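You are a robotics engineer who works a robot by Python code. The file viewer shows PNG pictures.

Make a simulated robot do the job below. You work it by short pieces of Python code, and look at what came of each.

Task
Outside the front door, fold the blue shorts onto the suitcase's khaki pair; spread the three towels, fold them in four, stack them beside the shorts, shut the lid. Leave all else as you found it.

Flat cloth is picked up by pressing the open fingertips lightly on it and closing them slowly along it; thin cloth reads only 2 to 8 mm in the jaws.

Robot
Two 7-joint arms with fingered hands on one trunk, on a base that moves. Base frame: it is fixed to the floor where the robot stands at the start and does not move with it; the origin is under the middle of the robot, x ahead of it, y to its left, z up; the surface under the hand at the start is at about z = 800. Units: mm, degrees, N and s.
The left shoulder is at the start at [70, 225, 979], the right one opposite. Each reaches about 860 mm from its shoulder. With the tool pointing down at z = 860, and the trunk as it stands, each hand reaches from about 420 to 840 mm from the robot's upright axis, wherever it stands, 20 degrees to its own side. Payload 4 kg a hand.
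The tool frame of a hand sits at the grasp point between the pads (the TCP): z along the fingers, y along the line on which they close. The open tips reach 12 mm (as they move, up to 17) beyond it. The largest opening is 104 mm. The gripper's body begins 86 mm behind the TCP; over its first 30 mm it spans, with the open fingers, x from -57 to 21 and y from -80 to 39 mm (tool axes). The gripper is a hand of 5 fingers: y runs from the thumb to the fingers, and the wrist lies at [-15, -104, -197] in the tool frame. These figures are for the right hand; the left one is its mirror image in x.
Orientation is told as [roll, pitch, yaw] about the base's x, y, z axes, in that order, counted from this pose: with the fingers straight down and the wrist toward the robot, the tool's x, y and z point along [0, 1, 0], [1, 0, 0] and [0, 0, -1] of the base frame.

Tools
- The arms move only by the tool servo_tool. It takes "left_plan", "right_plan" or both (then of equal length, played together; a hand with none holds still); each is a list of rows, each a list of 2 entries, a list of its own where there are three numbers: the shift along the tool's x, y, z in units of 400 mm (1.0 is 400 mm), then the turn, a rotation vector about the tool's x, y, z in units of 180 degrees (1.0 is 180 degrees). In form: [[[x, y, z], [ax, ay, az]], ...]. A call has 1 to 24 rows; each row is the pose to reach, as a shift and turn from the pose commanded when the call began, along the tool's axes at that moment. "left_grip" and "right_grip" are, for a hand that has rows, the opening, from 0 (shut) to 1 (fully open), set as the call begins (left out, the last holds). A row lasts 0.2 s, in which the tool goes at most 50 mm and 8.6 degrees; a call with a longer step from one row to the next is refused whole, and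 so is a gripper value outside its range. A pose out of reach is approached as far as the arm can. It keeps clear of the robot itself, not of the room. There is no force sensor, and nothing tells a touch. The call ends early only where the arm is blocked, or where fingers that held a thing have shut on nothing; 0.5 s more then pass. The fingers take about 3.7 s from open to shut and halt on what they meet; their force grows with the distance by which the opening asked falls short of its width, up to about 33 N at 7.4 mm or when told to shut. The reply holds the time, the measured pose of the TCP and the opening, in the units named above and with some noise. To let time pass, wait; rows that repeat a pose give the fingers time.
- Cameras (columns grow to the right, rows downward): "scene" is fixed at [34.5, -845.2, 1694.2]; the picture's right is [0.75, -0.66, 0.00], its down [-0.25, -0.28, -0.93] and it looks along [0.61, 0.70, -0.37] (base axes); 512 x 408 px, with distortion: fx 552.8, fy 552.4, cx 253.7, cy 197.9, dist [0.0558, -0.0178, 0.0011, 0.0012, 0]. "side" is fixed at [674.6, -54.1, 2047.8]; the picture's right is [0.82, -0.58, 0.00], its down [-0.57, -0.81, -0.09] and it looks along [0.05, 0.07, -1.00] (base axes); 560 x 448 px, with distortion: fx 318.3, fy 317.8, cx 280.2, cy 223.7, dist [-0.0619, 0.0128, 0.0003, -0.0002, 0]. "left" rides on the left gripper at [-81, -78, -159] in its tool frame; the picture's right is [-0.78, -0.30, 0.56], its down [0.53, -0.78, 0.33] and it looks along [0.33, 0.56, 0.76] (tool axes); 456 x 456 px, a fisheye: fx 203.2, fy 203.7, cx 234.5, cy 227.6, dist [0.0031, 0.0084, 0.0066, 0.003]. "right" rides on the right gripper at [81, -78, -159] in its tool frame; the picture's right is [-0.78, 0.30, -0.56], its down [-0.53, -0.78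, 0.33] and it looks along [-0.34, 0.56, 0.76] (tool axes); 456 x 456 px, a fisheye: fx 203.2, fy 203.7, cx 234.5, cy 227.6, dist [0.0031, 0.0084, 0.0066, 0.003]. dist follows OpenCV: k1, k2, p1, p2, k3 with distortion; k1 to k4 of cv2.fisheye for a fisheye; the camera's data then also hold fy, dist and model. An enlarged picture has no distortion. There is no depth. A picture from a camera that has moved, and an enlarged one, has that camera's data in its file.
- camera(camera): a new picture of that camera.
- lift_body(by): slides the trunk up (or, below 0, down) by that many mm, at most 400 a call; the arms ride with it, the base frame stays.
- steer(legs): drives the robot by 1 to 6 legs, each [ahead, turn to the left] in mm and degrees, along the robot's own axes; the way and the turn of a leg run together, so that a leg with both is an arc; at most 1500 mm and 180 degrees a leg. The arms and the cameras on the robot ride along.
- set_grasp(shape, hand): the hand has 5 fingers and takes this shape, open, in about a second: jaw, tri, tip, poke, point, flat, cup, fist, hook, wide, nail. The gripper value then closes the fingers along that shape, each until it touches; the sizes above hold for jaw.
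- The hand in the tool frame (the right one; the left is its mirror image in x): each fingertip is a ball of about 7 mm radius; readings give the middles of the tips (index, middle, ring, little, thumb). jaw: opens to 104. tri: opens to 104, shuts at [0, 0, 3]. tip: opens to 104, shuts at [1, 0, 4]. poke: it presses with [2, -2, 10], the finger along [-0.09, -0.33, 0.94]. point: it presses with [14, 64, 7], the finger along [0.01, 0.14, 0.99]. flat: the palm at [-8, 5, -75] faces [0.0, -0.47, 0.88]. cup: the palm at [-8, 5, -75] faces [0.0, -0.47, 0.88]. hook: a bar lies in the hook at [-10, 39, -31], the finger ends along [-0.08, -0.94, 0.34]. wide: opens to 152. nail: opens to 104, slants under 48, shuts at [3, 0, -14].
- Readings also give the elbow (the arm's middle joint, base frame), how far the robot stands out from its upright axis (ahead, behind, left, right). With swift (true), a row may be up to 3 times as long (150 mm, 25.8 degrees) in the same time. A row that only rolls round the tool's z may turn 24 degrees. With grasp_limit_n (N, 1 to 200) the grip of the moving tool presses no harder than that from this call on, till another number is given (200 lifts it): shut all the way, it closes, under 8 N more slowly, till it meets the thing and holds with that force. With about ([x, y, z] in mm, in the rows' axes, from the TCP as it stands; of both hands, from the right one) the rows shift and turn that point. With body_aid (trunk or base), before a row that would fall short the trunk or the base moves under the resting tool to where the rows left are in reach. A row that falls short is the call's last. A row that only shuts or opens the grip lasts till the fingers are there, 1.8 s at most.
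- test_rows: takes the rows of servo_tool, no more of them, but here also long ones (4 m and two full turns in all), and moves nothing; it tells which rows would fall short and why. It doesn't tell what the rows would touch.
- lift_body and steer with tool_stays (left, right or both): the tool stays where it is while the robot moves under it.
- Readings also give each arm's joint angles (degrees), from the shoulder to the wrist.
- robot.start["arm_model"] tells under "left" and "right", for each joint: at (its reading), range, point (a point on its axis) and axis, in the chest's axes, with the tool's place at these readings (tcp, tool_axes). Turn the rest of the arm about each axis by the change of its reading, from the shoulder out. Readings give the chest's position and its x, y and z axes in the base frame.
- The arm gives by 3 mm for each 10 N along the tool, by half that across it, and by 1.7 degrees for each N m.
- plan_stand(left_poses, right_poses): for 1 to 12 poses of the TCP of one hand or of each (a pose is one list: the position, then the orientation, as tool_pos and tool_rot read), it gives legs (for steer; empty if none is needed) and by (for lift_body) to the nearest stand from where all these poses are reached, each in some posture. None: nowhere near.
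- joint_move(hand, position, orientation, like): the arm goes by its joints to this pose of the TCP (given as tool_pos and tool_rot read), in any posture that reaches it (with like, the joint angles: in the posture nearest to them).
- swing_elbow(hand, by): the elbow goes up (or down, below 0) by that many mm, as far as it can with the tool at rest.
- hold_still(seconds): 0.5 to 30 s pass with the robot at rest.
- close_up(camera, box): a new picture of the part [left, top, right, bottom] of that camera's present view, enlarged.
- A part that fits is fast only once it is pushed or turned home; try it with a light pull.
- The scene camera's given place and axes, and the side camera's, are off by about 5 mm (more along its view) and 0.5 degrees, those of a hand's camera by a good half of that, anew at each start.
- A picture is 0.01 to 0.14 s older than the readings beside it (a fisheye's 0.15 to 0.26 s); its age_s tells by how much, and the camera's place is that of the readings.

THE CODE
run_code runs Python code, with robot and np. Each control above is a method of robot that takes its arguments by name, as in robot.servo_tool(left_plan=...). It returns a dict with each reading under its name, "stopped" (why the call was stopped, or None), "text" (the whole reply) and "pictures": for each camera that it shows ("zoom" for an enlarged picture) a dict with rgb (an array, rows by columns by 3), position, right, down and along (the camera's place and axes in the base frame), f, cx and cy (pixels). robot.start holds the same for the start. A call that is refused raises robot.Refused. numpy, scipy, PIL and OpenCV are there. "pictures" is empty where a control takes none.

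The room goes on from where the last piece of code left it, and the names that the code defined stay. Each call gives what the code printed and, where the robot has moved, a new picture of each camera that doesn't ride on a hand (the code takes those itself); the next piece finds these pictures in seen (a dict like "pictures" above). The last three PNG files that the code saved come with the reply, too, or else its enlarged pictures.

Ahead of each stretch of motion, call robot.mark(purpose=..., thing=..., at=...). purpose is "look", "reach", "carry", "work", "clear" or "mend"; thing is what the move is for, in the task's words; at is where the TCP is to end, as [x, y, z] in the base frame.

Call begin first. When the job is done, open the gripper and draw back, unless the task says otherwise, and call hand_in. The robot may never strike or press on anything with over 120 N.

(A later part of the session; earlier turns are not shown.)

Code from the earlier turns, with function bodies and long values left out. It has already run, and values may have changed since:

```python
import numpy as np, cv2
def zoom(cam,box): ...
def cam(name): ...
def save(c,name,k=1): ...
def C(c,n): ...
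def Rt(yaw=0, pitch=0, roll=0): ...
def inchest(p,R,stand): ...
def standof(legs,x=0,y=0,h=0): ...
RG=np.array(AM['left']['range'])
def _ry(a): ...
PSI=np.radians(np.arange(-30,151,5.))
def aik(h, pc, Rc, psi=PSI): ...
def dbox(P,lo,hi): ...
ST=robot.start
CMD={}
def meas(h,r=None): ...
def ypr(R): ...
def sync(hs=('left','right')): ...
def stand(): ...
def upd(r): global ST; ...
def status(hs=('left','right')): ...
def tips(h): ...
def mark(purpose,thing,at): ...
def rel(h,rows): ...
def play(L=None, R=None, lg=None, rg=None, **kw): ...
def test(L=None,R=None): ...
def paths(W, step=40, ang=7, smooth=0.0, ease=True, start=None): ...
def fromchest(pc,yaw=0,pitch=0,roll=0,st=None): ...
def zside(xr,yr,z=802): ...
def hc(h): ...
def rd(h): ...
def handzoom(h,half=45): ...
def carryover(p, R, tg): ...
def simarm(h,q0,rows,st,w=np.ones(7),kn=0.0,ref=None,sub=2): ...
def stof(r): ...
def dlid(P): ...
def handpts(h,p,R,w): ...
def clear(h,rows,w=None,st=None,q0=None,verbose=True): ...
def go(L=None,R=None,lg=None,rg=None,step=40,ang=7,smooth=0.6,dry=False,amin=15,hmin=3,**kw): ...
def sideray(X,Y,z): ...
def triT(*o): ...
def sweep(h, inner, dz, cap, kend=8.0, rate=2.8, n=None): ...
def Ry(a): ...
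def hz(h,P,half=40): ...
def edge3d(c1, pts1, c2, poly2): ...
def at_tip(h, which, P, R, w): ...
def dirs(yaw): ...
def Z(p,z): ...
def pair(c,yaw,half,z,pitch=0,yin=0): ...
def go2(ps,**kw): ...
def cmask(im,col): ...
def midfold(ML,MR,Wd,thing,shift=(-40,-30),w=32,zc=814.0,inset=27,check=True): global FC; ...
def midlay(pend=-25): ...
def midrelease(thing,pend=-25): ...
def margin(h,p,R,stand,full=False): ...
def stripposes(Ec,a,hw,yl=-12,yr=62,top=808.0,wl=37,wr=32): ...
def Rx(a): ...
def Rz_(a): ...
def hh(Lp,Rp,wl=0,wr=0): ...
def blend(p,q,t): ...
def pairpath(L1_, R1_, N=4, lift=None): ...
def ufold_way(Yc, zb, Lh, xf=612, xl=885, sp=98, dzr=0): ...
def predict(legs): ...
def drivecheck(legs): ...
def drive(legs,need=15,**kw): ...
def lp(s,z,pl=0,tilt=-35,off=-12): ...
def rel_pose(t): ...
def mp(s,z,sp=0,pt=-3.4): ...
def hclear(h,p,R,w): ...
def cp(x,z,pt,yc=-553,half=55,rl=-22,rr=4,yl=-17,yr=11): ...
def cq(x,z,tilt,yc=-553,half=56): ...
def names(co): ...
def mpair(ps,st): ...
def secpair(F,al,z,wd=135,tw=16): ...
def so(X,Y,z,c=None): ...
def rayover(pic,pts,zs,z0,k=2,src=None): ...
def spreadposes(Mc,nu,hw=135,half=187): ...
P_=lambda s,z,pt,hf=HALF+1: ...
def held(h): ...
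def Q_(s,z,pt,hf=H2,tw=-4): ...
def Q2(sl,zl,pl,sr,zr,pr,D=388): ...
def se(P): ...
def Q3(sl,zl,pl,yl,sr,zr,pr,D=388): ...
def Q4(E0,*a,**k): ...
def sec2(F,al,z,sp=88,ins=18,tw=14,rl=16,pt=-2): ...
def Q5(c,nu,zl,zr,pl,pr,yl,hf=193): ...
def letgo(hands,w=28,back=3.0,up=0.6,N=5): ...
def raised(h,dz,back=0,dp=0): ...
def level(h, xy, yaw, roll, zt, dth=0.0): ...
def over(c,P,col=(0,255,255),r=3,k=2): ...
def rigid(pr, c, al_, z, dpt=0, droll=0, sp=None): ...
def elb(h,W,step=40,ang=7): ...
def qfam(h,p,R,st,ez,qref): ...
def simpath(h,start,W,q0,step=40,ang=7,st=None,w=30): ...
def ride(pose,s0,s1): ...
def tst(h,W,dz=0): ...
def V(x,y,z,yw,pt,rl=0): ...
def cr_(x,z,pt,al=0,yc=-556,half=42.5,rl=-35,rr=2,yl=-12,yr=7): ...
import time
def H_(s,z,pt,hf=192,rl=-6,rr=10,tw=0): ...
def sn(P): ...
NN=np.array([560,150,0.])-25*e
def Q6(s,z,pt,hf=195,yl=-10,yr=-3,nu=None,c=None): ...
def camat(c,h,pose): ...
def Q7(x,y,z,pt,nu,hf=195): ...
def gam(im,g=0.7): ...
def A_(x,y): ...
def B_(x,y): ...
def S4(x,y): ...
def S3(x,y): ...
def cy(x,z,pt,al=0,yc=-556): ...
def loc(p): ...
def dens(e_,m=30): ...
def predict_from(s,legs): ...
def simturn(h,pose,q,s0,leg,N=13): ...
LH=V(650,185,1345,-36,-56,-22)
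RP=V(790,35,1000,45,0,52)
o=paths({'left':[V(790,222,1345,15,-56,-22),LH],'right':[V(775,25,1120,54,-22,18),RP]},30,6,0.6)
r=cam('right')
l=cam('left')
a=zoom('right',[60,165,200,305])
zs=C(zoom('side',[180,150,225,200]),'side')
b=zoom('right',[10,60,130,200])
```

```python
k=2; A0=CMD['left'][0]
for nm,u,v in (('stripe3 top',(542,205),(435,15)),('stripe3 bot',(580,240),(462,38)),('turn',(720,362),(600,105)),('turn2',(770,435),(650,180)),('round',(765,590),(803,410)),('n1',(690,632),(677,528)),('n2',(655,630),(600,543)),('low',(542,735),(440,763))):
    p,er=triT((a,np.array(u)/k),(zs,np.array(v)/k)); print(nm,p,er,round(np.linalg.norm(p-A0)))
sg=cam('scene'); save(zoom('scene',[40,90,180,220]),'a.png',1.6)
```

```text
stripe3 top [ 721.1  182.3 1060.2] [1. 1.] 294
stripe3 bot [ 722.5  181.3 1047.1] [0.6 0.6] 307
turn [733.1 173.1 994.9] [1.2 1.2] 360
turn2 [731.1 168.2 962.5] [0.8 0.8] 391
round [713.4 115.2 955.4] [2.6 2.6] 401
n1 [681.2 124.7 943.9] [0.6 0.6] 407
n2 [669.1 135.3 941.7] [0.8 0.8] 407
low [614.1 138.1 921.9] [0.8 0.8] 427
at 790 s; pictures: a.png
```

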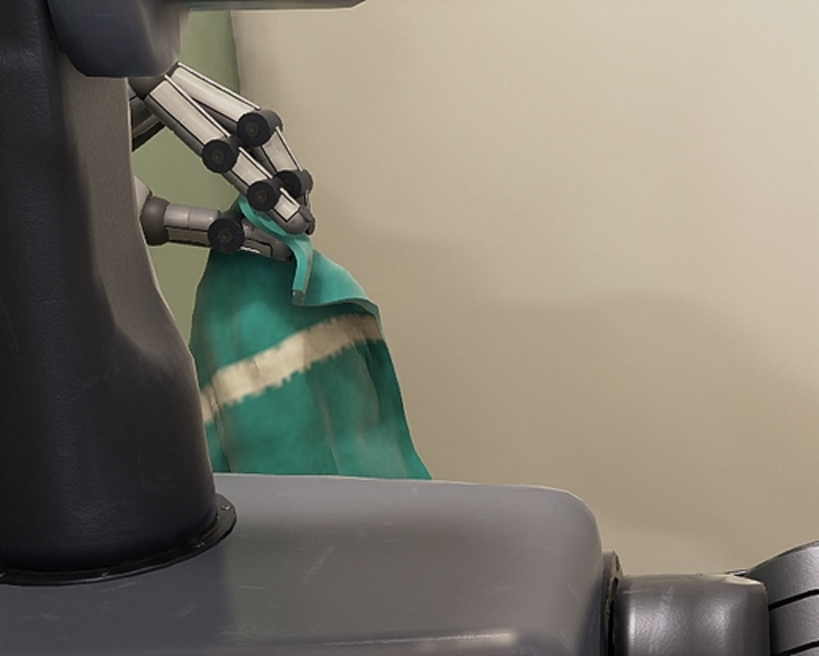

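```python
S0=stand(); best=[]; off=np.array([729,169,955.])-A0
for rot in (-25,-40,-55,-70):
    for x in (520,580,640):
        for y in (0,60,120):
          for pt_ in (-56,):
            pL=np.array([x,y,1345.]); RL=Rt(-36+rot,pt_,-22); mL=margin('left',pL,RL,S0)
            if mL<5: continue
            B=pL+Rz_(rot)@off; u=251+rot
            mR=[round(margin('right',B+18*dirs(u)[0]+[0,0,18],Rt(u-90+dy,0,50),S0)) for dy in(-40,-20,0)]
            best.append((round(min(mL,mR[1]),1),rot,x,y,round(mL),mR,B.round().tolist()))
best.sort(reverse=True)
for b_ in best[:14]: print(b_)
print('other way')
best=[]
for rot in (130,150,170):
    for x in (580,640,700,760):
        for y in (150,220,290):
            pL=np.array([x,y,1345.]); RL=Rt(-36+rot,-56,-22); mL=margin('left',pL,RL,S0)
            B=pL+Rz_(rot)@off; u=251+rot
            mR=[round(margin('right',B+18*dirs(u)[0]+[0,0,18],Rt(u-90+dy,0,50),S0)) for dy in(0,20,40)]
            best.append((round(min(mL,mR[1]),1),rot,x,y,round(mL),mR))
best.sort(reverse=True)
for b_ in best[:5]: print(b_)
```

```text
(30.9, -25, 520, 0, 31, [33, 42, 33], [585.0, -48.0, 955.0])
(30.2, -25, 520, 60, 30, [40, 43, 32], [585.0, 12.0, 955.0])
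(28.9, -25, 520, 120, 29, [46, 41, 30], [585.0, 72.0, 955.0])
(27.5, -25, 580, 120, 28, [40, 35, 23], [645.0, 72.0, 955.0])
(27.4, -25, 580, 60, 27, [33, 33, 26], [645.0, 12.0, 955.0])
(27, -25, 580, 0, 27, [31, 27, 29], [645.0, -48.0, 955.0])
(23.7, -40, 580, 0, 24, [32, 34, 33], [630.0, -63.0, 955.0])
(23.4, -40, 520, 0, 23, [22, 32, 41], [570.0, -63.0, 955.0])
(23.2, -25, 640, 120, 23, [27, 24, 4], [705.0, 72.0, 955.0])
(22.9, -40, 520, 60, 23, [27, 38, 41], [570.0, -3.0, 955.0])
(21.3, -40, 580, 60, 21, [36, 37, 35], [630.0, -3.0, 955.0])
(20.2, -55, 520, 0, 20, [11, 21, 30], [552.0, -74.0, 955.0])
(20, -25, 640, 60, 23, [15, 20, 18], [705.0, 12.0, 955.0])
(18.9, -40, 520, 120, 19, [34, 46, 40], [570.0, 57.0, 955.0])
other way
(-4.4, 130, 700, 150, -4, [-14, 1, 13])
(-5, 130, 640, 150, -3, [-18, -5, 7])
(-5.9, 130, 760, 150, -6, [-11, 5, 17])
(-6.2, 150, 640, 220, -6, [-19, -4, 8])
(-7.5, 170, 640, 290, -7, [-15, -2, 9])
at 790 s; pictures: none, as the robot has not moved
```

```python
LH=V(580,85,1345,-76,-56,-22); B=LH[0]+Rz_(-40)@off; print(B)
RP=V(738,66,990,112,0,50)
Lw=[V(612,135,1345,-56,-56,-22),LH]; Rw=[V(785,55,1000,80,0,51),RP]
go(L=Lw,R=Rw,step=24,ang=5,dry=True); elb('left',Lw); elb('right',Rw+[(B+18*dirs(211)[0]+[0,0,18],Rt(116,0,50))])
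o=paths({'left':Lw,'right':Rw},24,5,0.6); print([hh(a_,b_,0,60) for a_,b_ in zip(o['left'],o['right'])])
```

```text
[630.23290925  21.96306774 955.        ]
left arm clearance (103, 'box', 0) hand (183, 'box', 0) joint margin 27 j 6 end elbow [307.0, 322.0, 1387.0]
right arm clearance (4, 'lid', 5) hand (67, 'lid', 3) joint margin 15 j 6 end elbow [722.0, -201.0, 1151.0]
NOT OK 15 rows
left arm clearance (105, 'box', 0) hand (185, 'box', 0) joint margin 27 j 6 end elbow [307.0, 322.0, 1387.0]
[[232.0, 349.0, 1387.0], [269.0, 338.0, 1388.0], [307.0, 322.0, 1387.0]]
[ 109.   26. -110.   76.   24.   88.   95.]
right arm clearance (5, 'lid', 3) hand (67, 'lid', 2) joint margin 16 j 6 end elbow [706.0, -305.0, 1092.0]
[[701.0, -426.0, 1120.0], [718.0, -356.0, 1114.0], [730.0, -280.0, 1129.0], [724.0, -213.0, 1145.0], [710.0, -294.0, 1097.0]]
[ 42.  32. -51.  81. 109. -88. -24.]
[309, 307, 304, 302, 299, 296, 294, 291, 287, 281, 276, 271, 267, 264, 262]
at 790 s; pictures: scene, side
```

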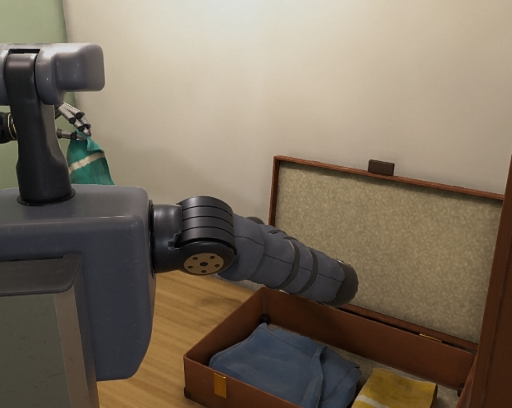

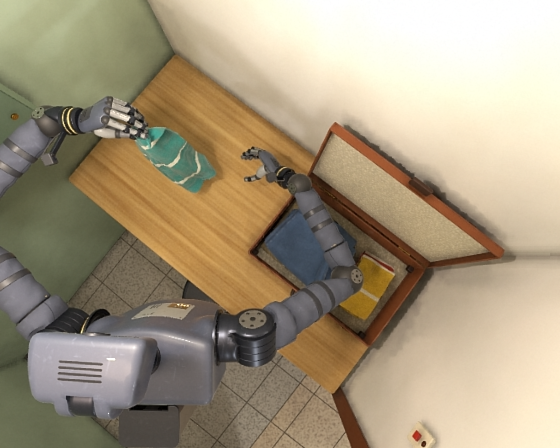

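```python
RP=V(703,58,988,112,0,50)
Lw=[V(606,125,1345,-58,-56,-22),LH]; Rw=[V(735,30,1000,72,0,48),RP]
if go(L=Lw,R=Rw,step=24,ang=5,dry=True,amin=35):
    mark('reach','green towel: its second corner',RP[0])
    go(L=Lw,R=Rw,step=24,ang=5); time.sleep(3); status(); print(held('left'))
    r=cam('right'); save(r,'c.png',2)
    zs=C(zoom('side',[150,150,250,240]),'side'); save(gam(zs['rgb'],0.85),'b.png',2)
```

```text
left arm clearance (104, 'box', 0) hand (184, 'box', 0) joint margin 27 j 6 end elbow [307.0, 322.0, 1387.0]
right arm clearance (44, 'lid', 7) hand (82, 'lid', 0) joint margin 20 j 6 end elbow [722.0, -238.0, 1128.0]
ok 15 rows
left arm clearance (104, 'box', 0) hand (184, 'box', 0) joint margin 27 j 6 end elbow [307.0, 322.0, 1387.0]
right arm clearance (44, 'lid', 7) hand (82, 'lid', 0) joint margin 20 j 6 end elbow [722.0, -238.0, 1128.0]
t 793.5 stand [250.1, -179.5, 39.2, 1297.5]
  left [579.8, 86.1, 1345.3] [-76.2, -56.0, -22.0] err [-0.2, 1.1, 0.3] w 0.0 elbow [307.0, 323.0, 1383.0] q [107, 26, -108, 76, 23, 87, 96]
  right [703.0, 58.0, 988.0] [112.1, 0.0, 50.0] err [0.0, -0.0, 0.0] w 59.2 elbow [721.0, -238.0, 1128.0] q [54, 24, -51, 54, 110, -96, -33]
(13.8, -6.6)
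at 796 s; pictures: scene, side, c.png, b.png
```

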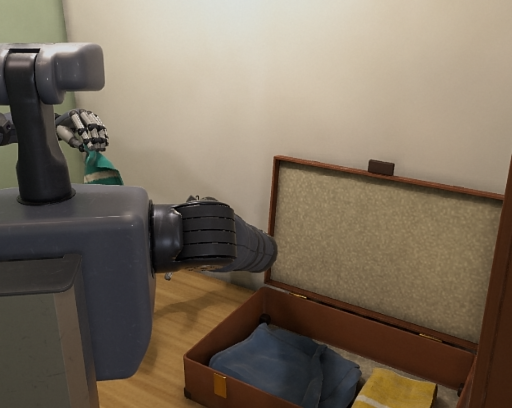

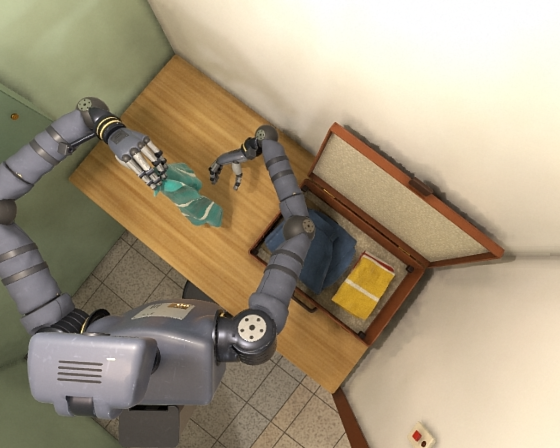

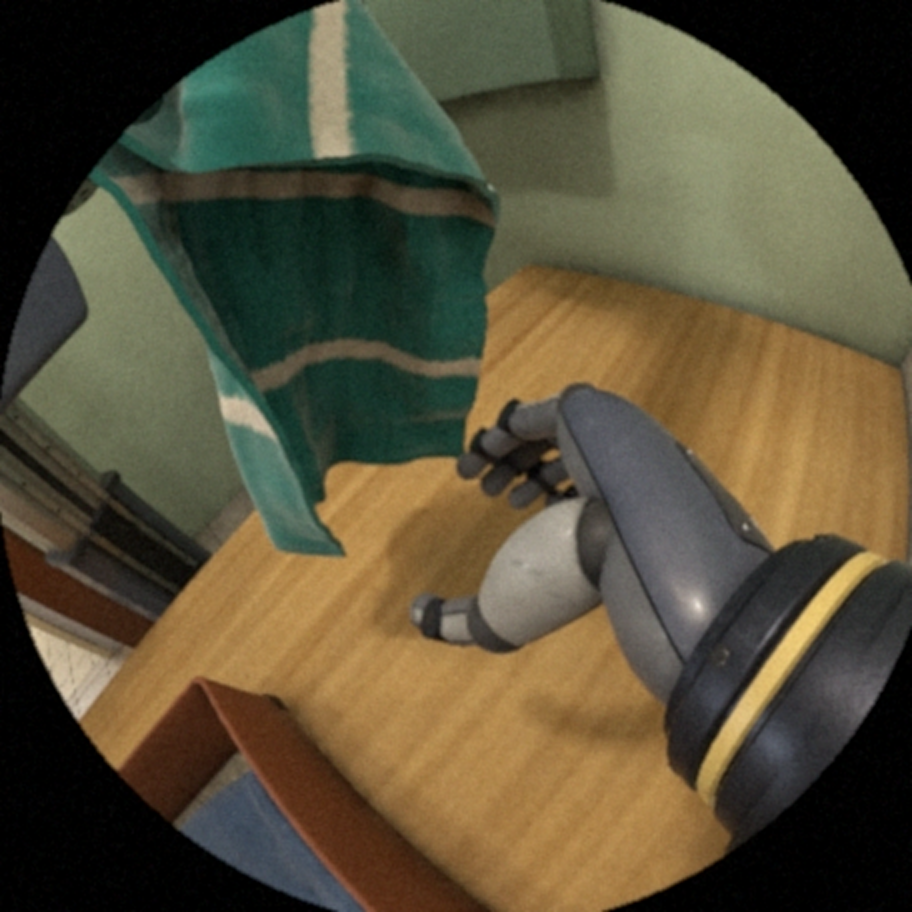

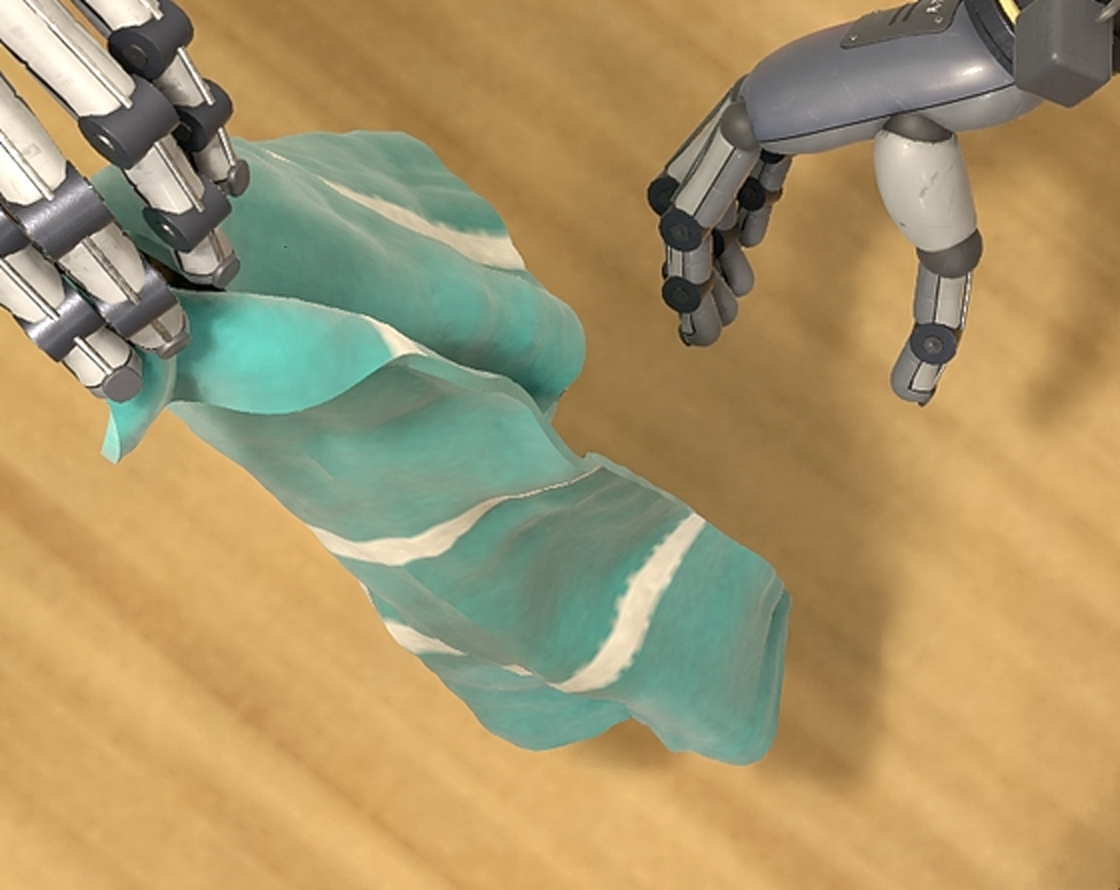

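```python
a=zoom('right',[95,180,205,290]); save(gam(a['rgb']),'a.png',2)
zs=C(zoom('side',[198,192,234,232]),'side'); save(gam(zs['rgb'],0.85),'b.png',1.8)
```

```text
at 796 s; pictures: a.png, b.png
```

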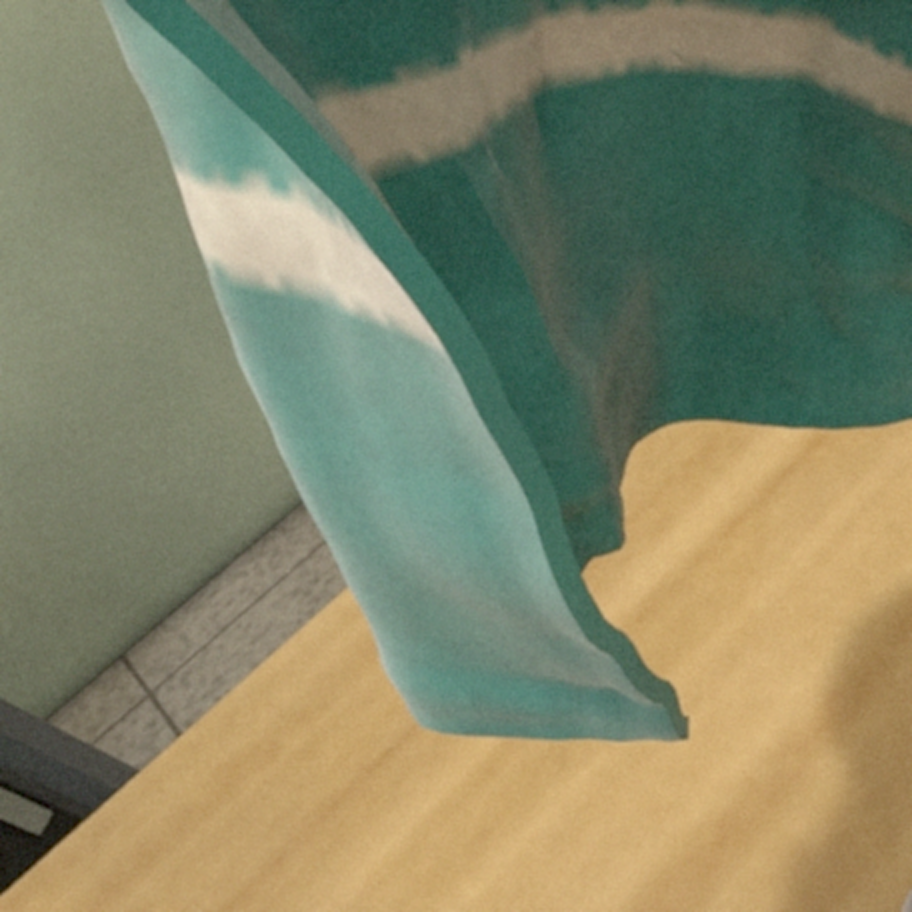

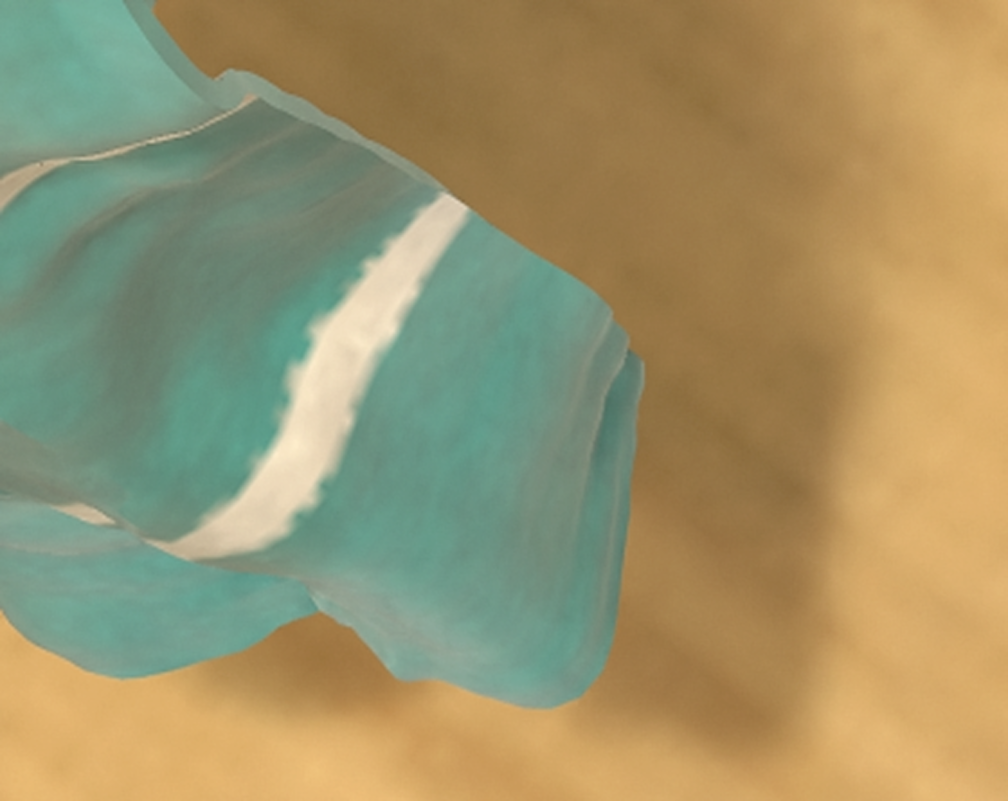

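```python
P={}
for nm,u,v in (('stripe bot',(445,350),(468,212)),('turn',(530,510),(607,305)),('turn2',(600,650),(628,345)),('B',(685,738),(643,362)),('round',(430,733),(575,700))):
    P[nm],er=triT((a,np.array(u)/2),(zs,np.array(v)/1.8)); print(nm,P[nm],er)
d=P['round']-P['B']; print('u',np.degrees(np.arctan2(d[1],d[0]))%360)
print(tips('right').round())
```

```text
stripe bot [ 629.5   28.9 1045.9] [1.1 1.1]
turn [ 631.    15.8 1014.8] [5.3 5.3]
turn2 [628.5  12.  982. ] [1. 1.]
B [628.3  12.9 950.8] [1.4 1.4]
round [575.4 -16.6 947.6] [3. 3.]
u 209.14648307662844
[[683.  90. 990.]
 [693.  94. 976.]
 [706.  99. 967.]
 [722. 108. 963.]
 [715.  22. 986.]]
at 796 s; pictures: none, as the robot has not moved
```

```python
G_=(P['B']+22*dirs(209)[0]+[0,0,24],Rt(116,0,50))
W=[(G_[0]-50*dirs(209)[0]+[0,0,4],G_[1]),G_]
mark('reach','green towel: its second corner',G_[0])
go(R=W,step=18); time.sleep(0.6); status()
a=hz('right',G_[0],55); save(gam(a['rgb']),'a.png',1.8)
zs=C(zoom('side',[195,185,245,235]),'side'); save(gam(zs['rgb'],0.85),'b.png',1.6)
```

```text
right arm clearance (85, 'wallB', 0) hand (116, 'cleft', 7) joint margin 20 j 6 end elbow [707.0, -318.0, 1094.0]
t 797.6 stand [250.2, -180.0, 39.2, 1298.2]
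  left [579.9, 85.8, 1345.3] [-76.1, -56.0, -22.0] err [-0.1, 0.8, 0.3] w 0.0 elbow [307.0, 323.0, 1383.0] q [107, 26, -108, 76, 23, 87, 96]
  right [608.8, 2.4, 974.5] [116.1, 0.1, 49.7] err [-0.2, 0.1, -0.3] w 59.2 elbow [707.0, -318.0, 1095.0] q [42, 34, -52, 85, 110, -87, -23]
at 798 s; pictures: scene, side, a.png, b.png
```

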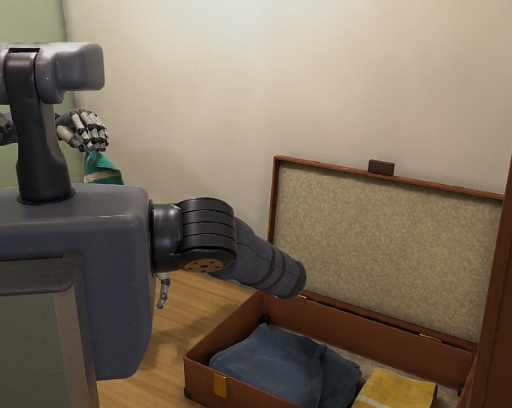

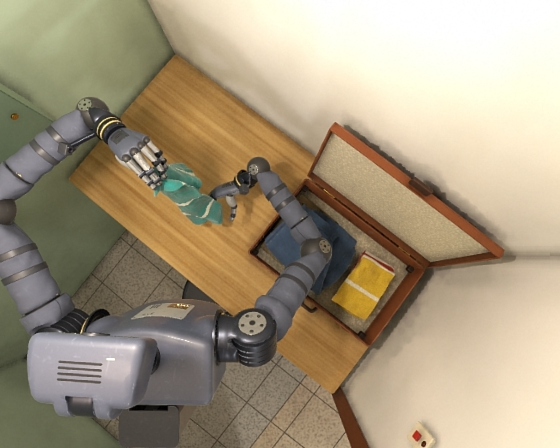

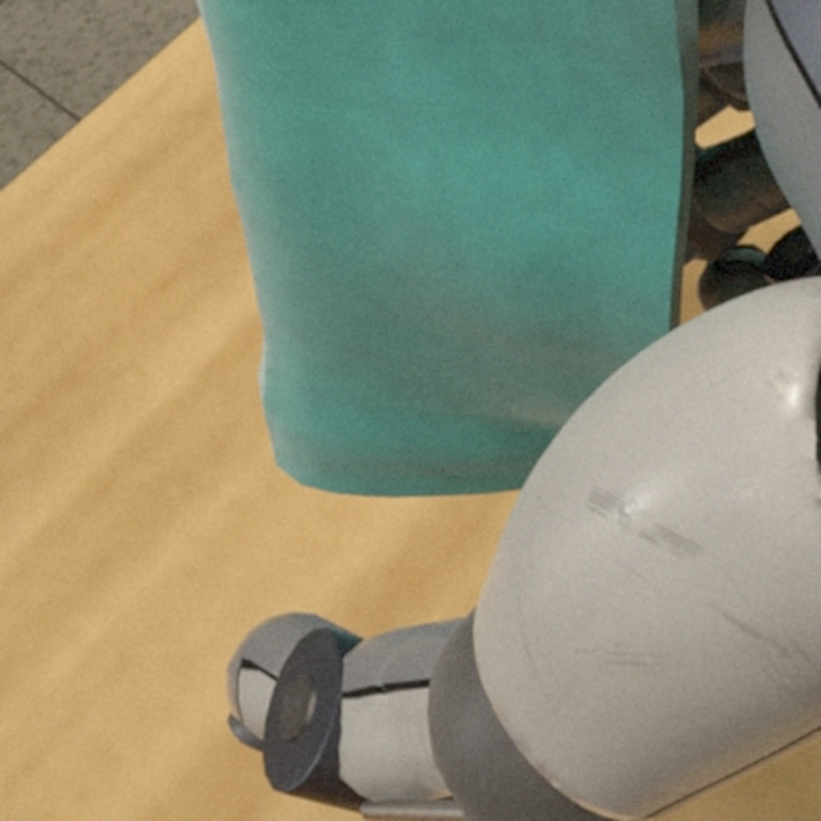

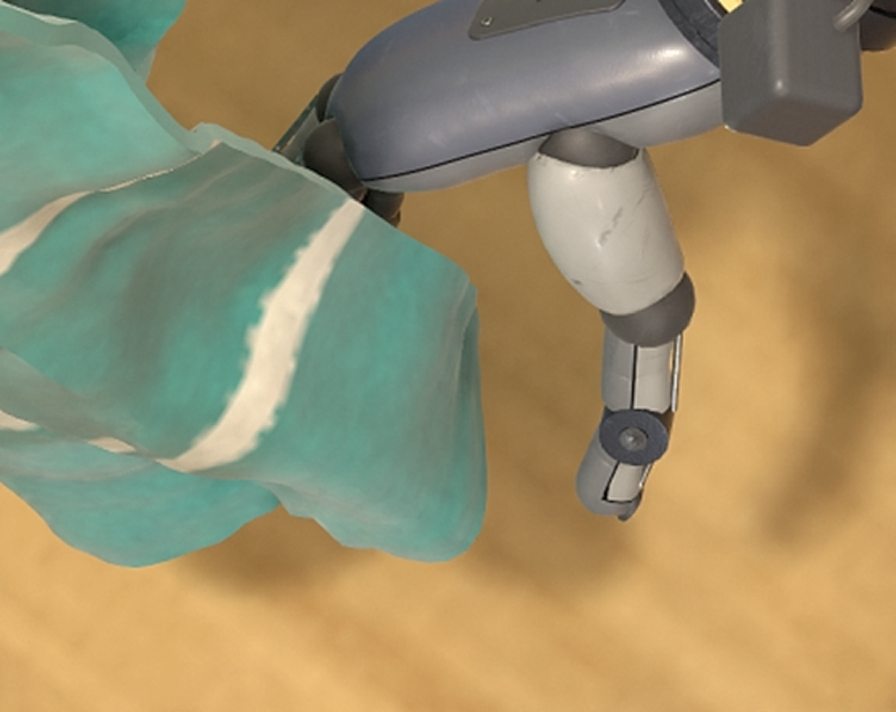

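```python
mark('work','green towel: pinch the second corner',G_[0])
r_=play(R=[CMD['right']]*5,rg=0); time.sleep(0.8); status(); print(held('left'),held('right'))
a=hz('right',G_[0],55); save(gam(a['rgb']),'a.png',1.6)
```

```text
t 802.4 stand [250.3, -179.7, 39.2, 1298.2]
  left [580.1, 86.0, 1345.3] [-76.1, -56.0, -22.0] err [0.1, 1.0, 0.3] w 0.0 elbow [307.0, 323.0, 1383.0] q [107, 26, -108, 76, 23, 87, 96]
  right [609.2, 2.8, 974.5] [116.1, 0.0, 49.8] err [0.1, 0.6, -0.3] w 0.0 elbow [707.0, -317.0, 1095.0] q [42, 34, -52, 84, 110, -87, -24]
(13.8, -6.6) (13.3, -7.0)
at 803 s; pictures: scene, side, a.png
```

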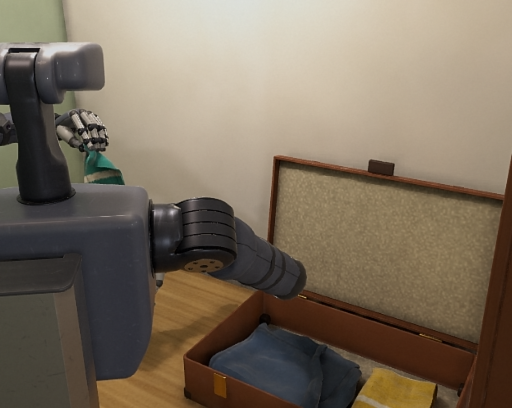

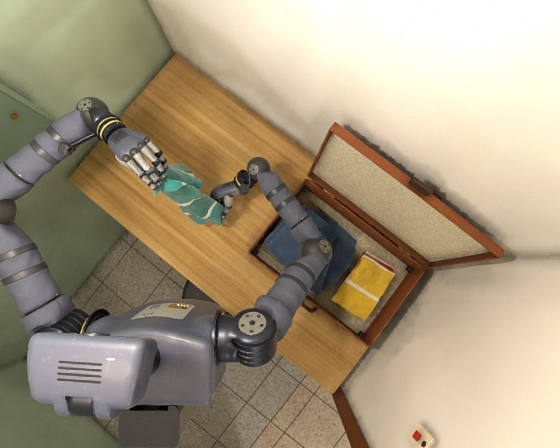

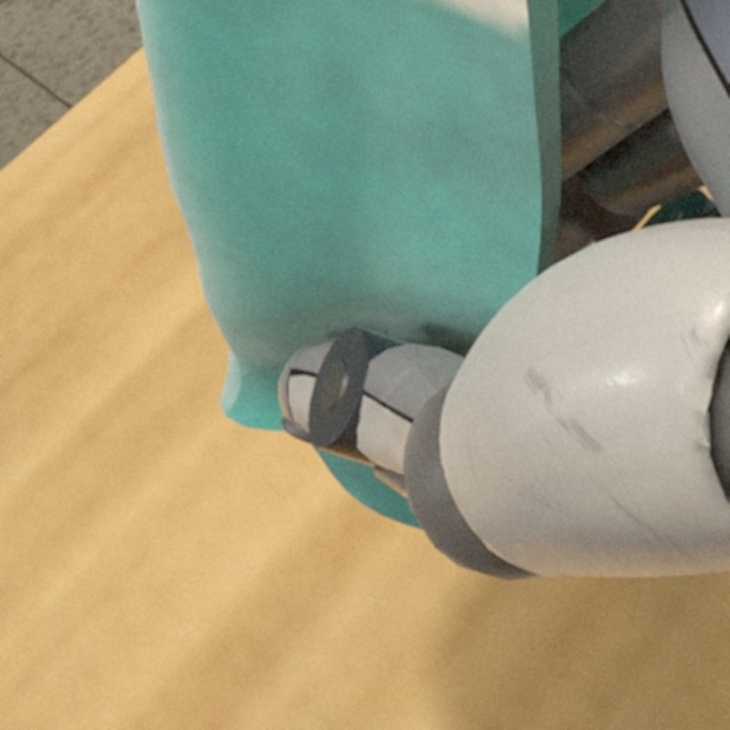

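```python
NA=40; n,e=dirs(NA); print(NN)
end=H_(235,1125,-18,186,rl=-22,rr=3)
def opening(t,dz=35):
    a0,b0=CMD['left'],CMD['right']; a1,b1=end
    c=(a0[0]+b0[0])/2*(1-t)+(a1[0]+b1[0])/2*t+[0,0,dz*np.sin(np.pi*t)]
    d0=a0[0]-b0[0]; d1=a1[0]-b1[0]; om=np.arccos(d0@d1/np.linalg.norm(d0)/np.linalg.norm(d1))
    d=(np.sin((1-t)*om)*d0+np.sin(t*om)*d1)/np.sin(om); d*=(381*(1-t)+372*t-14*np.sin(np.pi*t))/np.linalg.norm(d)
    yl=np.array([-76,-56,-22])*(1-t)+np.array([40,-18,-22])*t; yr=np.array([116,0,50])*(1-t)+np.array([40,-18,3])*t
    return (c+d/2,Rt(*yl)),(c-d/2,Rt(*yr))
W=[opening(t) for t in (0.2,0.4,0.6,0.8)]+[end]
print([(w[0][0].round().tolist(),w[1][0].round().tolist()) for w in W])
go2(W,step=26,ang=6,dry=True); elb('left',[w[0] for w in W]); elb('right',[w[1] for w in W])
o=paths({'left':[w[0] for w in W],'right':[w[1] for w in W]},26,6,0.6); print([round(np.linalg.norm(a_[0]-b_[0])) for a_,b_ in zip(o['left'],o['right'])])
```

```text
[543.93030976 169.15111108   0.        ]
[([576.0, 174.0, 1337.0], [665.0, 24.0, 1010.0]), ([575.0, 256.0, 1312.0], [718.0, 52.0, 1047.0]), ([579.0, 333.0, 1267.0], [765.0, 86.0, 1078.0]), ([588.0, 402.0, 1202.0], [808.0, 128.0, 1103.0]), ([604.0, 463.0, 1125.0], [844.0, 178.0, 1125.0])]
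left arm clearance (37, 'box', 13) hand (25, 'box', 21) joint margin 0 j 3 end elbow [176.0, 345.0, 1422.0]
right arm clearance (99, 'lid', 5) hand (128, 'wallB', 21) joint margin 29 j 6 end elbow [740.0, -234.0, 1167.0]
left hand would fall short: row 21, 22 (row 21: joint 3, 7 at its end (1 is at the shoulder); short by 10.0 mm and 4.0 degrees; another posture of the arm reaches the last pose; with body_aid the robot looks for a place from which the rows are in reach)
left fingertips at the last pose, as now bent (base frame): [[464.0, 613.0, 1125.0], [452.0, 620.0, 1120.0], [435.0, 629.0, 1114.0], [419.0, 639.0, 1121.0], [452.0, 606.0, 1121.0]]
right fingertips at the last pose, as now bent (base frame): [[759.0, 414.0, 1123.0], [771.0, 400.0, 1120.0], [784.0, 388.0, 1124.0], [796.0, 379.0, 1136.0], [757.0, 400.0, 1120.0]]
NOT OK 22 rows
left arm clearance (37, 'box', 11) hand (25, 'box', 18) joint margin 0 j 3 end elbow [176.0, 345.0, 1422.0]
[[293.0, 329.0, 1386.0], [218.0, 349.0, 1397.0], [160.0, 353.0, 1401.0], [122.0, 350.0, 1402.0], [110.0, 347.0, 1407.0], [132.0, 346.0, 1416.0], [176.0, 345.0, 1422.0]]
[ 125.   46. -147.   92.   11.   -4.  133.]
right arm clearance (99, 'lid', 3) hand (128, 'wallB', 14) joint margin 30 j 6 end elbow [741.0, -234.0, 1167.0]
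[[710.0, -325.0, 1099.0], [720.0, -358.0, 1119.0], [731.0, -369.0, 1140.0], [741.0, -346.0, 1152.0], [745.0, -279.0, 1158.0]]
[ 62.  26. -54.  94.  23. -75.  52.]
[378, 374, 372, 370, 369, 366, 364, 363, 363, 361, 360, 360, 361, 361, 360, 362, 364, 364, 365, 366, 370, 372]
at 803 s; pictures: scene, side
```

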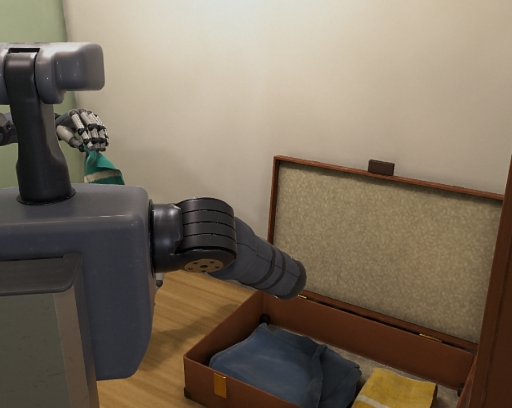

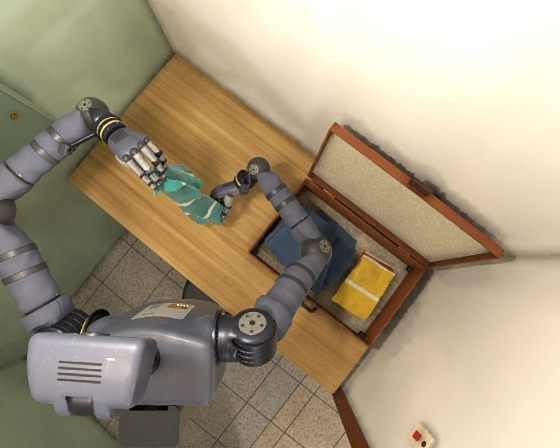

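```python
print(margin('left',*CMD['left'],stand(),True))
for t in (0.3,0.5,1.0): print(t,margin('left',*opening(t)[0],stand(),True))
```

```text
(20.5, {'q': [118.0, 22.0, -126.0, 76.0, -143.0, -93.0, -94.0], 'psi': 125, 'ok': [5.0, 140.0], 'E': [314.0, 300.0, 1432.0], 'd': 529, 'cm': 197, 'rm': 175})
0.3 (21.7, {'q': [59.0, 22.0, -10.0, 85.0, 115.0, -92.0, -25.0], 'psi': 20, 'ok': [-5.0, 125.0], 'E': [299.0, 304.0, 1155.0], 'd': 499, 'cm': 200, 'rm': 65})
0.5 (13.4, {'q': [54.0, 18.0, 7.0, 90.0, 88.0, -99.0, -18.0], 'psi': 5, 'ok': [-10.0, 85.0], 'E': [301.0, 286.0, 1128.0], 'd': 482, 'cm': 182, 'rm': 40})
1.0 (15.7, {'q': [41.0, 7.0, 16.0, 91.0, 28.0, -83.0, -5.0], 'psi': -5, 'ok': [-25.0, 120.0], 'E': [310.0, 222.0, 1066.0], 'd': 476, 'cm': 119, 'rm': 47})
at 803 s; pictures: none, as the robot has not moved
```

```python
NN=np.array([560.,152.,0]); end=H_(225,1125,-18,186,rl=-12,rr=3)
def opening(t,dz=25):
    a0,b0=CMD['left'],CMD['right']; a1,b1=end
    c=(a0[0]+b0[0])/2*(1-t)+(a1[0]+b1[0])/2*t+[0,0,dz*np.sin(np.pi*t)]+20*np.sin(np.pi*t)*np.array([1,0,0])
    d0=a0[0]-b0[0]; d1=a1[0]-b1[0]; om=np.arccos(d0@d1/np.linalg.norm(d0)/np.linalg.norm(d1))
    d=(np.sin((1-t)*om)*d0+np.sin(t*om)*d1)/np.sin(om); d*=(381*(1-t)+372*t-14*np.sin(np.pi*t))/np.linalg.norm(d)
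    s=min(1,t*1.15); yl=np.array([-76,-56,-22])*(1-s)+np.array([40,-18,-12])*s; yr=np.array([116,0,50])*(1-t)+np.array([40,-18,3])*t
    return (c+d/2,Rt(*yl)),(c-d/2,Rt(*yr))
W=[opening(t) for t in (0.2,0.4,0.6,0.8)]+[end]
lay0=[H_(258,1078,-20,189,-12,3),H_(232,1036,-24,190,-12,3),H_(160,968,-22,190,-12,3),H_(75,892,-18,190,-12,3),H_(22,845,-14,190,-12,3),H_(0,820,-13,190,-12,3)]
pc,Rc,Rz=inchest(*CMD['left'],stand()); Q,E,Wr,d=aik('left',pc,Rc); ET=E@Rz.T+[stand()[0],stand()[1],stand()[3]]
qn=np.array(ST['left_joint angles'])
for ez in (1300,1240,1180):
    ok=(Q[:,5]>0)&((Q>RG[:,0])&(Q<RG[:,1])).all(1)&(PSI>-0.6)&(PSI<2.6); i=np.argmin(abs(ET[:,2]-ez)+1e4*~ok); print(ez,Q[i].round(),ET[i].round(),ok[i])
    q=simpath('left',CMD['left'],[w[0] for w in W],Q[i],w=0); simpath('left',end[0],[w[0] for w in lay0],q,w=0)
print(RG)
```

```text
1300 [  89.   27.  -78.   76. -180.  -84.  -67.] [ 312.  334. 1298.] False
left arm clearance (87, 'box', 7) hand (60, 'box', 20) joint margin 0 j 3 end elbow [196.0, 336.0, 1439.0]
   elbows [[296, 339, 1326], [207, 354, 1388], [145, 345, 1422], [122, 327, 1455], [146, 306, 1492], [196, 336, 1439]] q [127, 41, -147, 98, -146, 19, -70]
left arm clearance (85, 'box', 1) hand (36, 'table', 11) joint margin 0 j 5 end elbow [33.0, 304.0, 1148.0]
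   elbows [[201, 344, 1418], [143, 368, 1278], [73, 340, 1196]] q [22, 63, -71, 114, -164, 40, -80]
1240 [ 77.  23. -57.  76. 163. -85. -54.] [ 328.  318. 1239.] False
left arm clearance (88, 'box', 8) hand (60, 'box', 20) joint margin 2 j 5 end elbow [146.0, 369.0, 1294.0]
   elbows [[317, 325, 1241], [231, 359, 1255], [158, 368, 1276], [113, 366, 1304], [116, 365, 1319], [146, 369, 1294]] q [89, 57, -93, 98, 50, -41, 63]
left arm clearance (85, 'box', 1) hand (36, 'table', 11) joint margin 33 j 4 end elbow [50.0, 319.0, 1164.0]
   elbows [[153, 369, 1287], [117, 356, 1219], [67, 334, 1185]] q [34, 64, -87, 110, -23, -38, 112]
1180 [ 66.  12. -33.  76. 144. -93. -40.] [ 361.  276. 1182.] False
left arm clearance (88, 'box', 8) hand (60, 'box', 20) joint margin 22 j 5 end elbow [157.0, 352.0, 1193.0]
   elbows [[351, 283, 1182], [275, 328, 1186], [202, 350, 1196], [148, 358, 1215], [141, 359, 1218], [157, 352, 1193]] q [58, 51, -50, 98, 45, -56, 45]
left arm clearance (85, 'box', 1) hand (36, 'table', 11) joint margin 33 j 4 end elbow [4.0, 251.0, 1100.0]
   elbows [[161, 350, 1186], [104, 320, 1135], [34, 280, 1113]] q [-1, 55, -42, 110, -8, -33, 78]
[[ -66.  170.]
 [ -23.  147.]
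 [-147.  147.]
 [   2.  144.]
 [-164.  164.]
 [-115.  115.]
 [-172.  172.]]
at 803 s; pictures: none, as the robot has not moved
```

```python
def flipq(q):
    q=q.copy(); q[4]=(q[4]+360)%360-180; q[6]=(q[6]+360)%360-180; q[5]=-q[5]; return q
def simq(h,start,W,q0,step=30,ang=6):
    o=paths({h:W},step,ang,0.6,start={h:start})[h]; a,b,sim=clear(h,o,0,None,q0,verbose=False)
    Qs=np.array([s[0] for s in sim]); return np.minimum(Qs-RG[:,0],RG[:,1]-Qs).min(),a,b,Qs,sim[-1][2]
okk=(PSI>-0.6)&(PSI<2.6); res=[]
base=[opening(t) for t in (0.2,0.4,0.6,0.8)]+[end]
for ez in (1383,1330,1280,1230):
    i=np.argmin(abs(ET[:,2]-ez)+1e4*~okk); q0=qn if ez==1383 else flipq(Q[i])
    for p1 in (-50,-60,-70,-80):
        for r1 in (-22,-5,10):
            ors=[(-45,(p1-56)/2,(r1-22)/2),(-12,p1,r1),(18,p1,r1),(36,(p1-18)/2,(r1-12)/2),(40,-18,-12)]
            Wl=[(b_[0][0],Rt(*o_)) for b_,o_ in zip(base,ors)]
            m,a,b,Qs,el=simq('left',CMD['left'],Wl,q0); m2,a2,b2,Q2,el2=simq('left',end[0],[w[0] for w in lay0],Qs[-1])
            res.append((round(min(m,m2)),ez,p1,r1,round(m),round(m2),a,b,round(abs(np.diff(Qs,axis=0)).max()),Qs[-1].round().astype(int).tolist(),round(el[2])))
res.sort(reverse=True)
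for x in res[:14]: print(x)
```

```text
(28, 1383, -50, -22, 28, 33, 96, 60, 15, [86, 57, -88, 98, 49, -43, 61], 1284)
(27, 1383, -60, -22, 27, 33, 95, 60, 38, [47, 42, -31, 98, 40, -65, 35], 1139)
(27, 1330, -60, -22, 27, 33, 95, 60, 13, [63, 53, -57, 98, 46, -53, 48], 1212)
(27, 1330, -70, -22, 27, 33, 95, 60, 14, [44, 37, -24, 98, 38, -68, 30], 1119)
(27, 1330, -80, -22, 27, 33, 97, 60, 21, [39, 22, -7, 98, 28, -77, 16], 1074)
(27, 1280, -60, -22, 27, 33, 95, 60, 8, [83, 57, -85, 98, 49, -44, 60], 1276)
(27, 1280, -70, -22, 27, 33, 95, 60, 7, [61, 52, -54, 98, 46, -55, 47], 1203)
(27, 1280, -80, -22, 27, 33, 97, 60, 7, [51, 46, -38, 98, 42, -61, 39], 1161)
(27, 1230, -70, -22, 27, 33, 95, 60, 11, [84, 57, -86, 98, 49, -43, 60], 1279)
(27, 1230, -80, -22, 27, 33, 97, 60, 10, [73, 56, -71, 98, 48, -48, 54], 1245)
(26, 1230, -60, -22, 26, 27, 95, 60, 14, [109, 53, -121, 98, 49, -31, 77], 1358)
(22, 1330, -80, -5, 22, 33, 98, 60, 11, [39, 17, -2, 98, 25, -80, 10], 1065)
(22, 1280, -80, -5, 22, 33, 98, 60, 7, [47, 42, -31, 98, 40, -64, 35], 1140)
(22, 1230, -80, -5, 22, 33, 98, 60, 9, [63, 53, -57, 98, 46, -53, 48], 1211)
at 803 s; pictures: none, as the robot has not moved
```

```python
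p1,r1=-51,-22
ors=[(-45,(p1-56)/2,(r1-22)/2),(-12,p1,r1),(18,p1,r1),(36,(p1-18)/2,(r1-12)/2),(40,-18,-12)]
W=[((b_[0][0],Rt(*o_)),b_[1]) for b_,o_ in zip(base,ors)]
if go2(W,step=30,ang=6,dry=True):
    mark('work','green towel: spread between both hands',end[1][0])
    go2(W,step=30,ang=6); time.sleep(2); status(); print(held('left'),held('right'))
    l=cam('left'); r=cam('right'); save(np.hstack([l['rgb'],r['rgb']]),'c.png',1.6)
    zs=C(zoom('side',[90,70,270,230]),'side'); save(gam(zs['rgb'],0.85),'b.png',1.8)
```

```text
left arm clearance (96, 'box', 8) hand (60, 'box', 24) joint margin 28 j 4 end elbow [146.0, 367.0, 1267.0]
right arm clearance (77, 'lid', 9) hand (119, 'wallB', 24) joint margin 29 j 6 end elbow [744.0, -256.0, 1164.0]
ok 25 rows
left arm clearance (96, 'box', 8) hand (60, 'box', 24) joint margin 28 j 4 end elbow [146.0, 367.0, 1267.0]
right arm clearance (77, 'lid', 9) hand (119, 'wallB', 24) joint margin 29 j 6 end elbow [744.0, -256.0, 1164.0]
t 809.1 stand [250.2, -180.2, 39.2, 1297.2]
  left [613.5, 437.9, 1125.4] [40.0, -18.0, -12.2] err [0.7, -1.2, 0.4] w 0.0 elbow [146.0, 367.0, 1267.0] q [80, 57, -81, 98, 49, -45, 58]
  right [850.8, 155.8, 1125.4] [39.7, -18.2, 3.0] err [-1.1, 1.7, 0.4] w 0.0 elbow [743.0, -254.0, 1161.0] q [60, 28, -52, 97, 24, -76, 50]
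(13.0, -6.3) (9.5, -3.6)
at 812 s; pictures: scene, side, c.png, b.png
```

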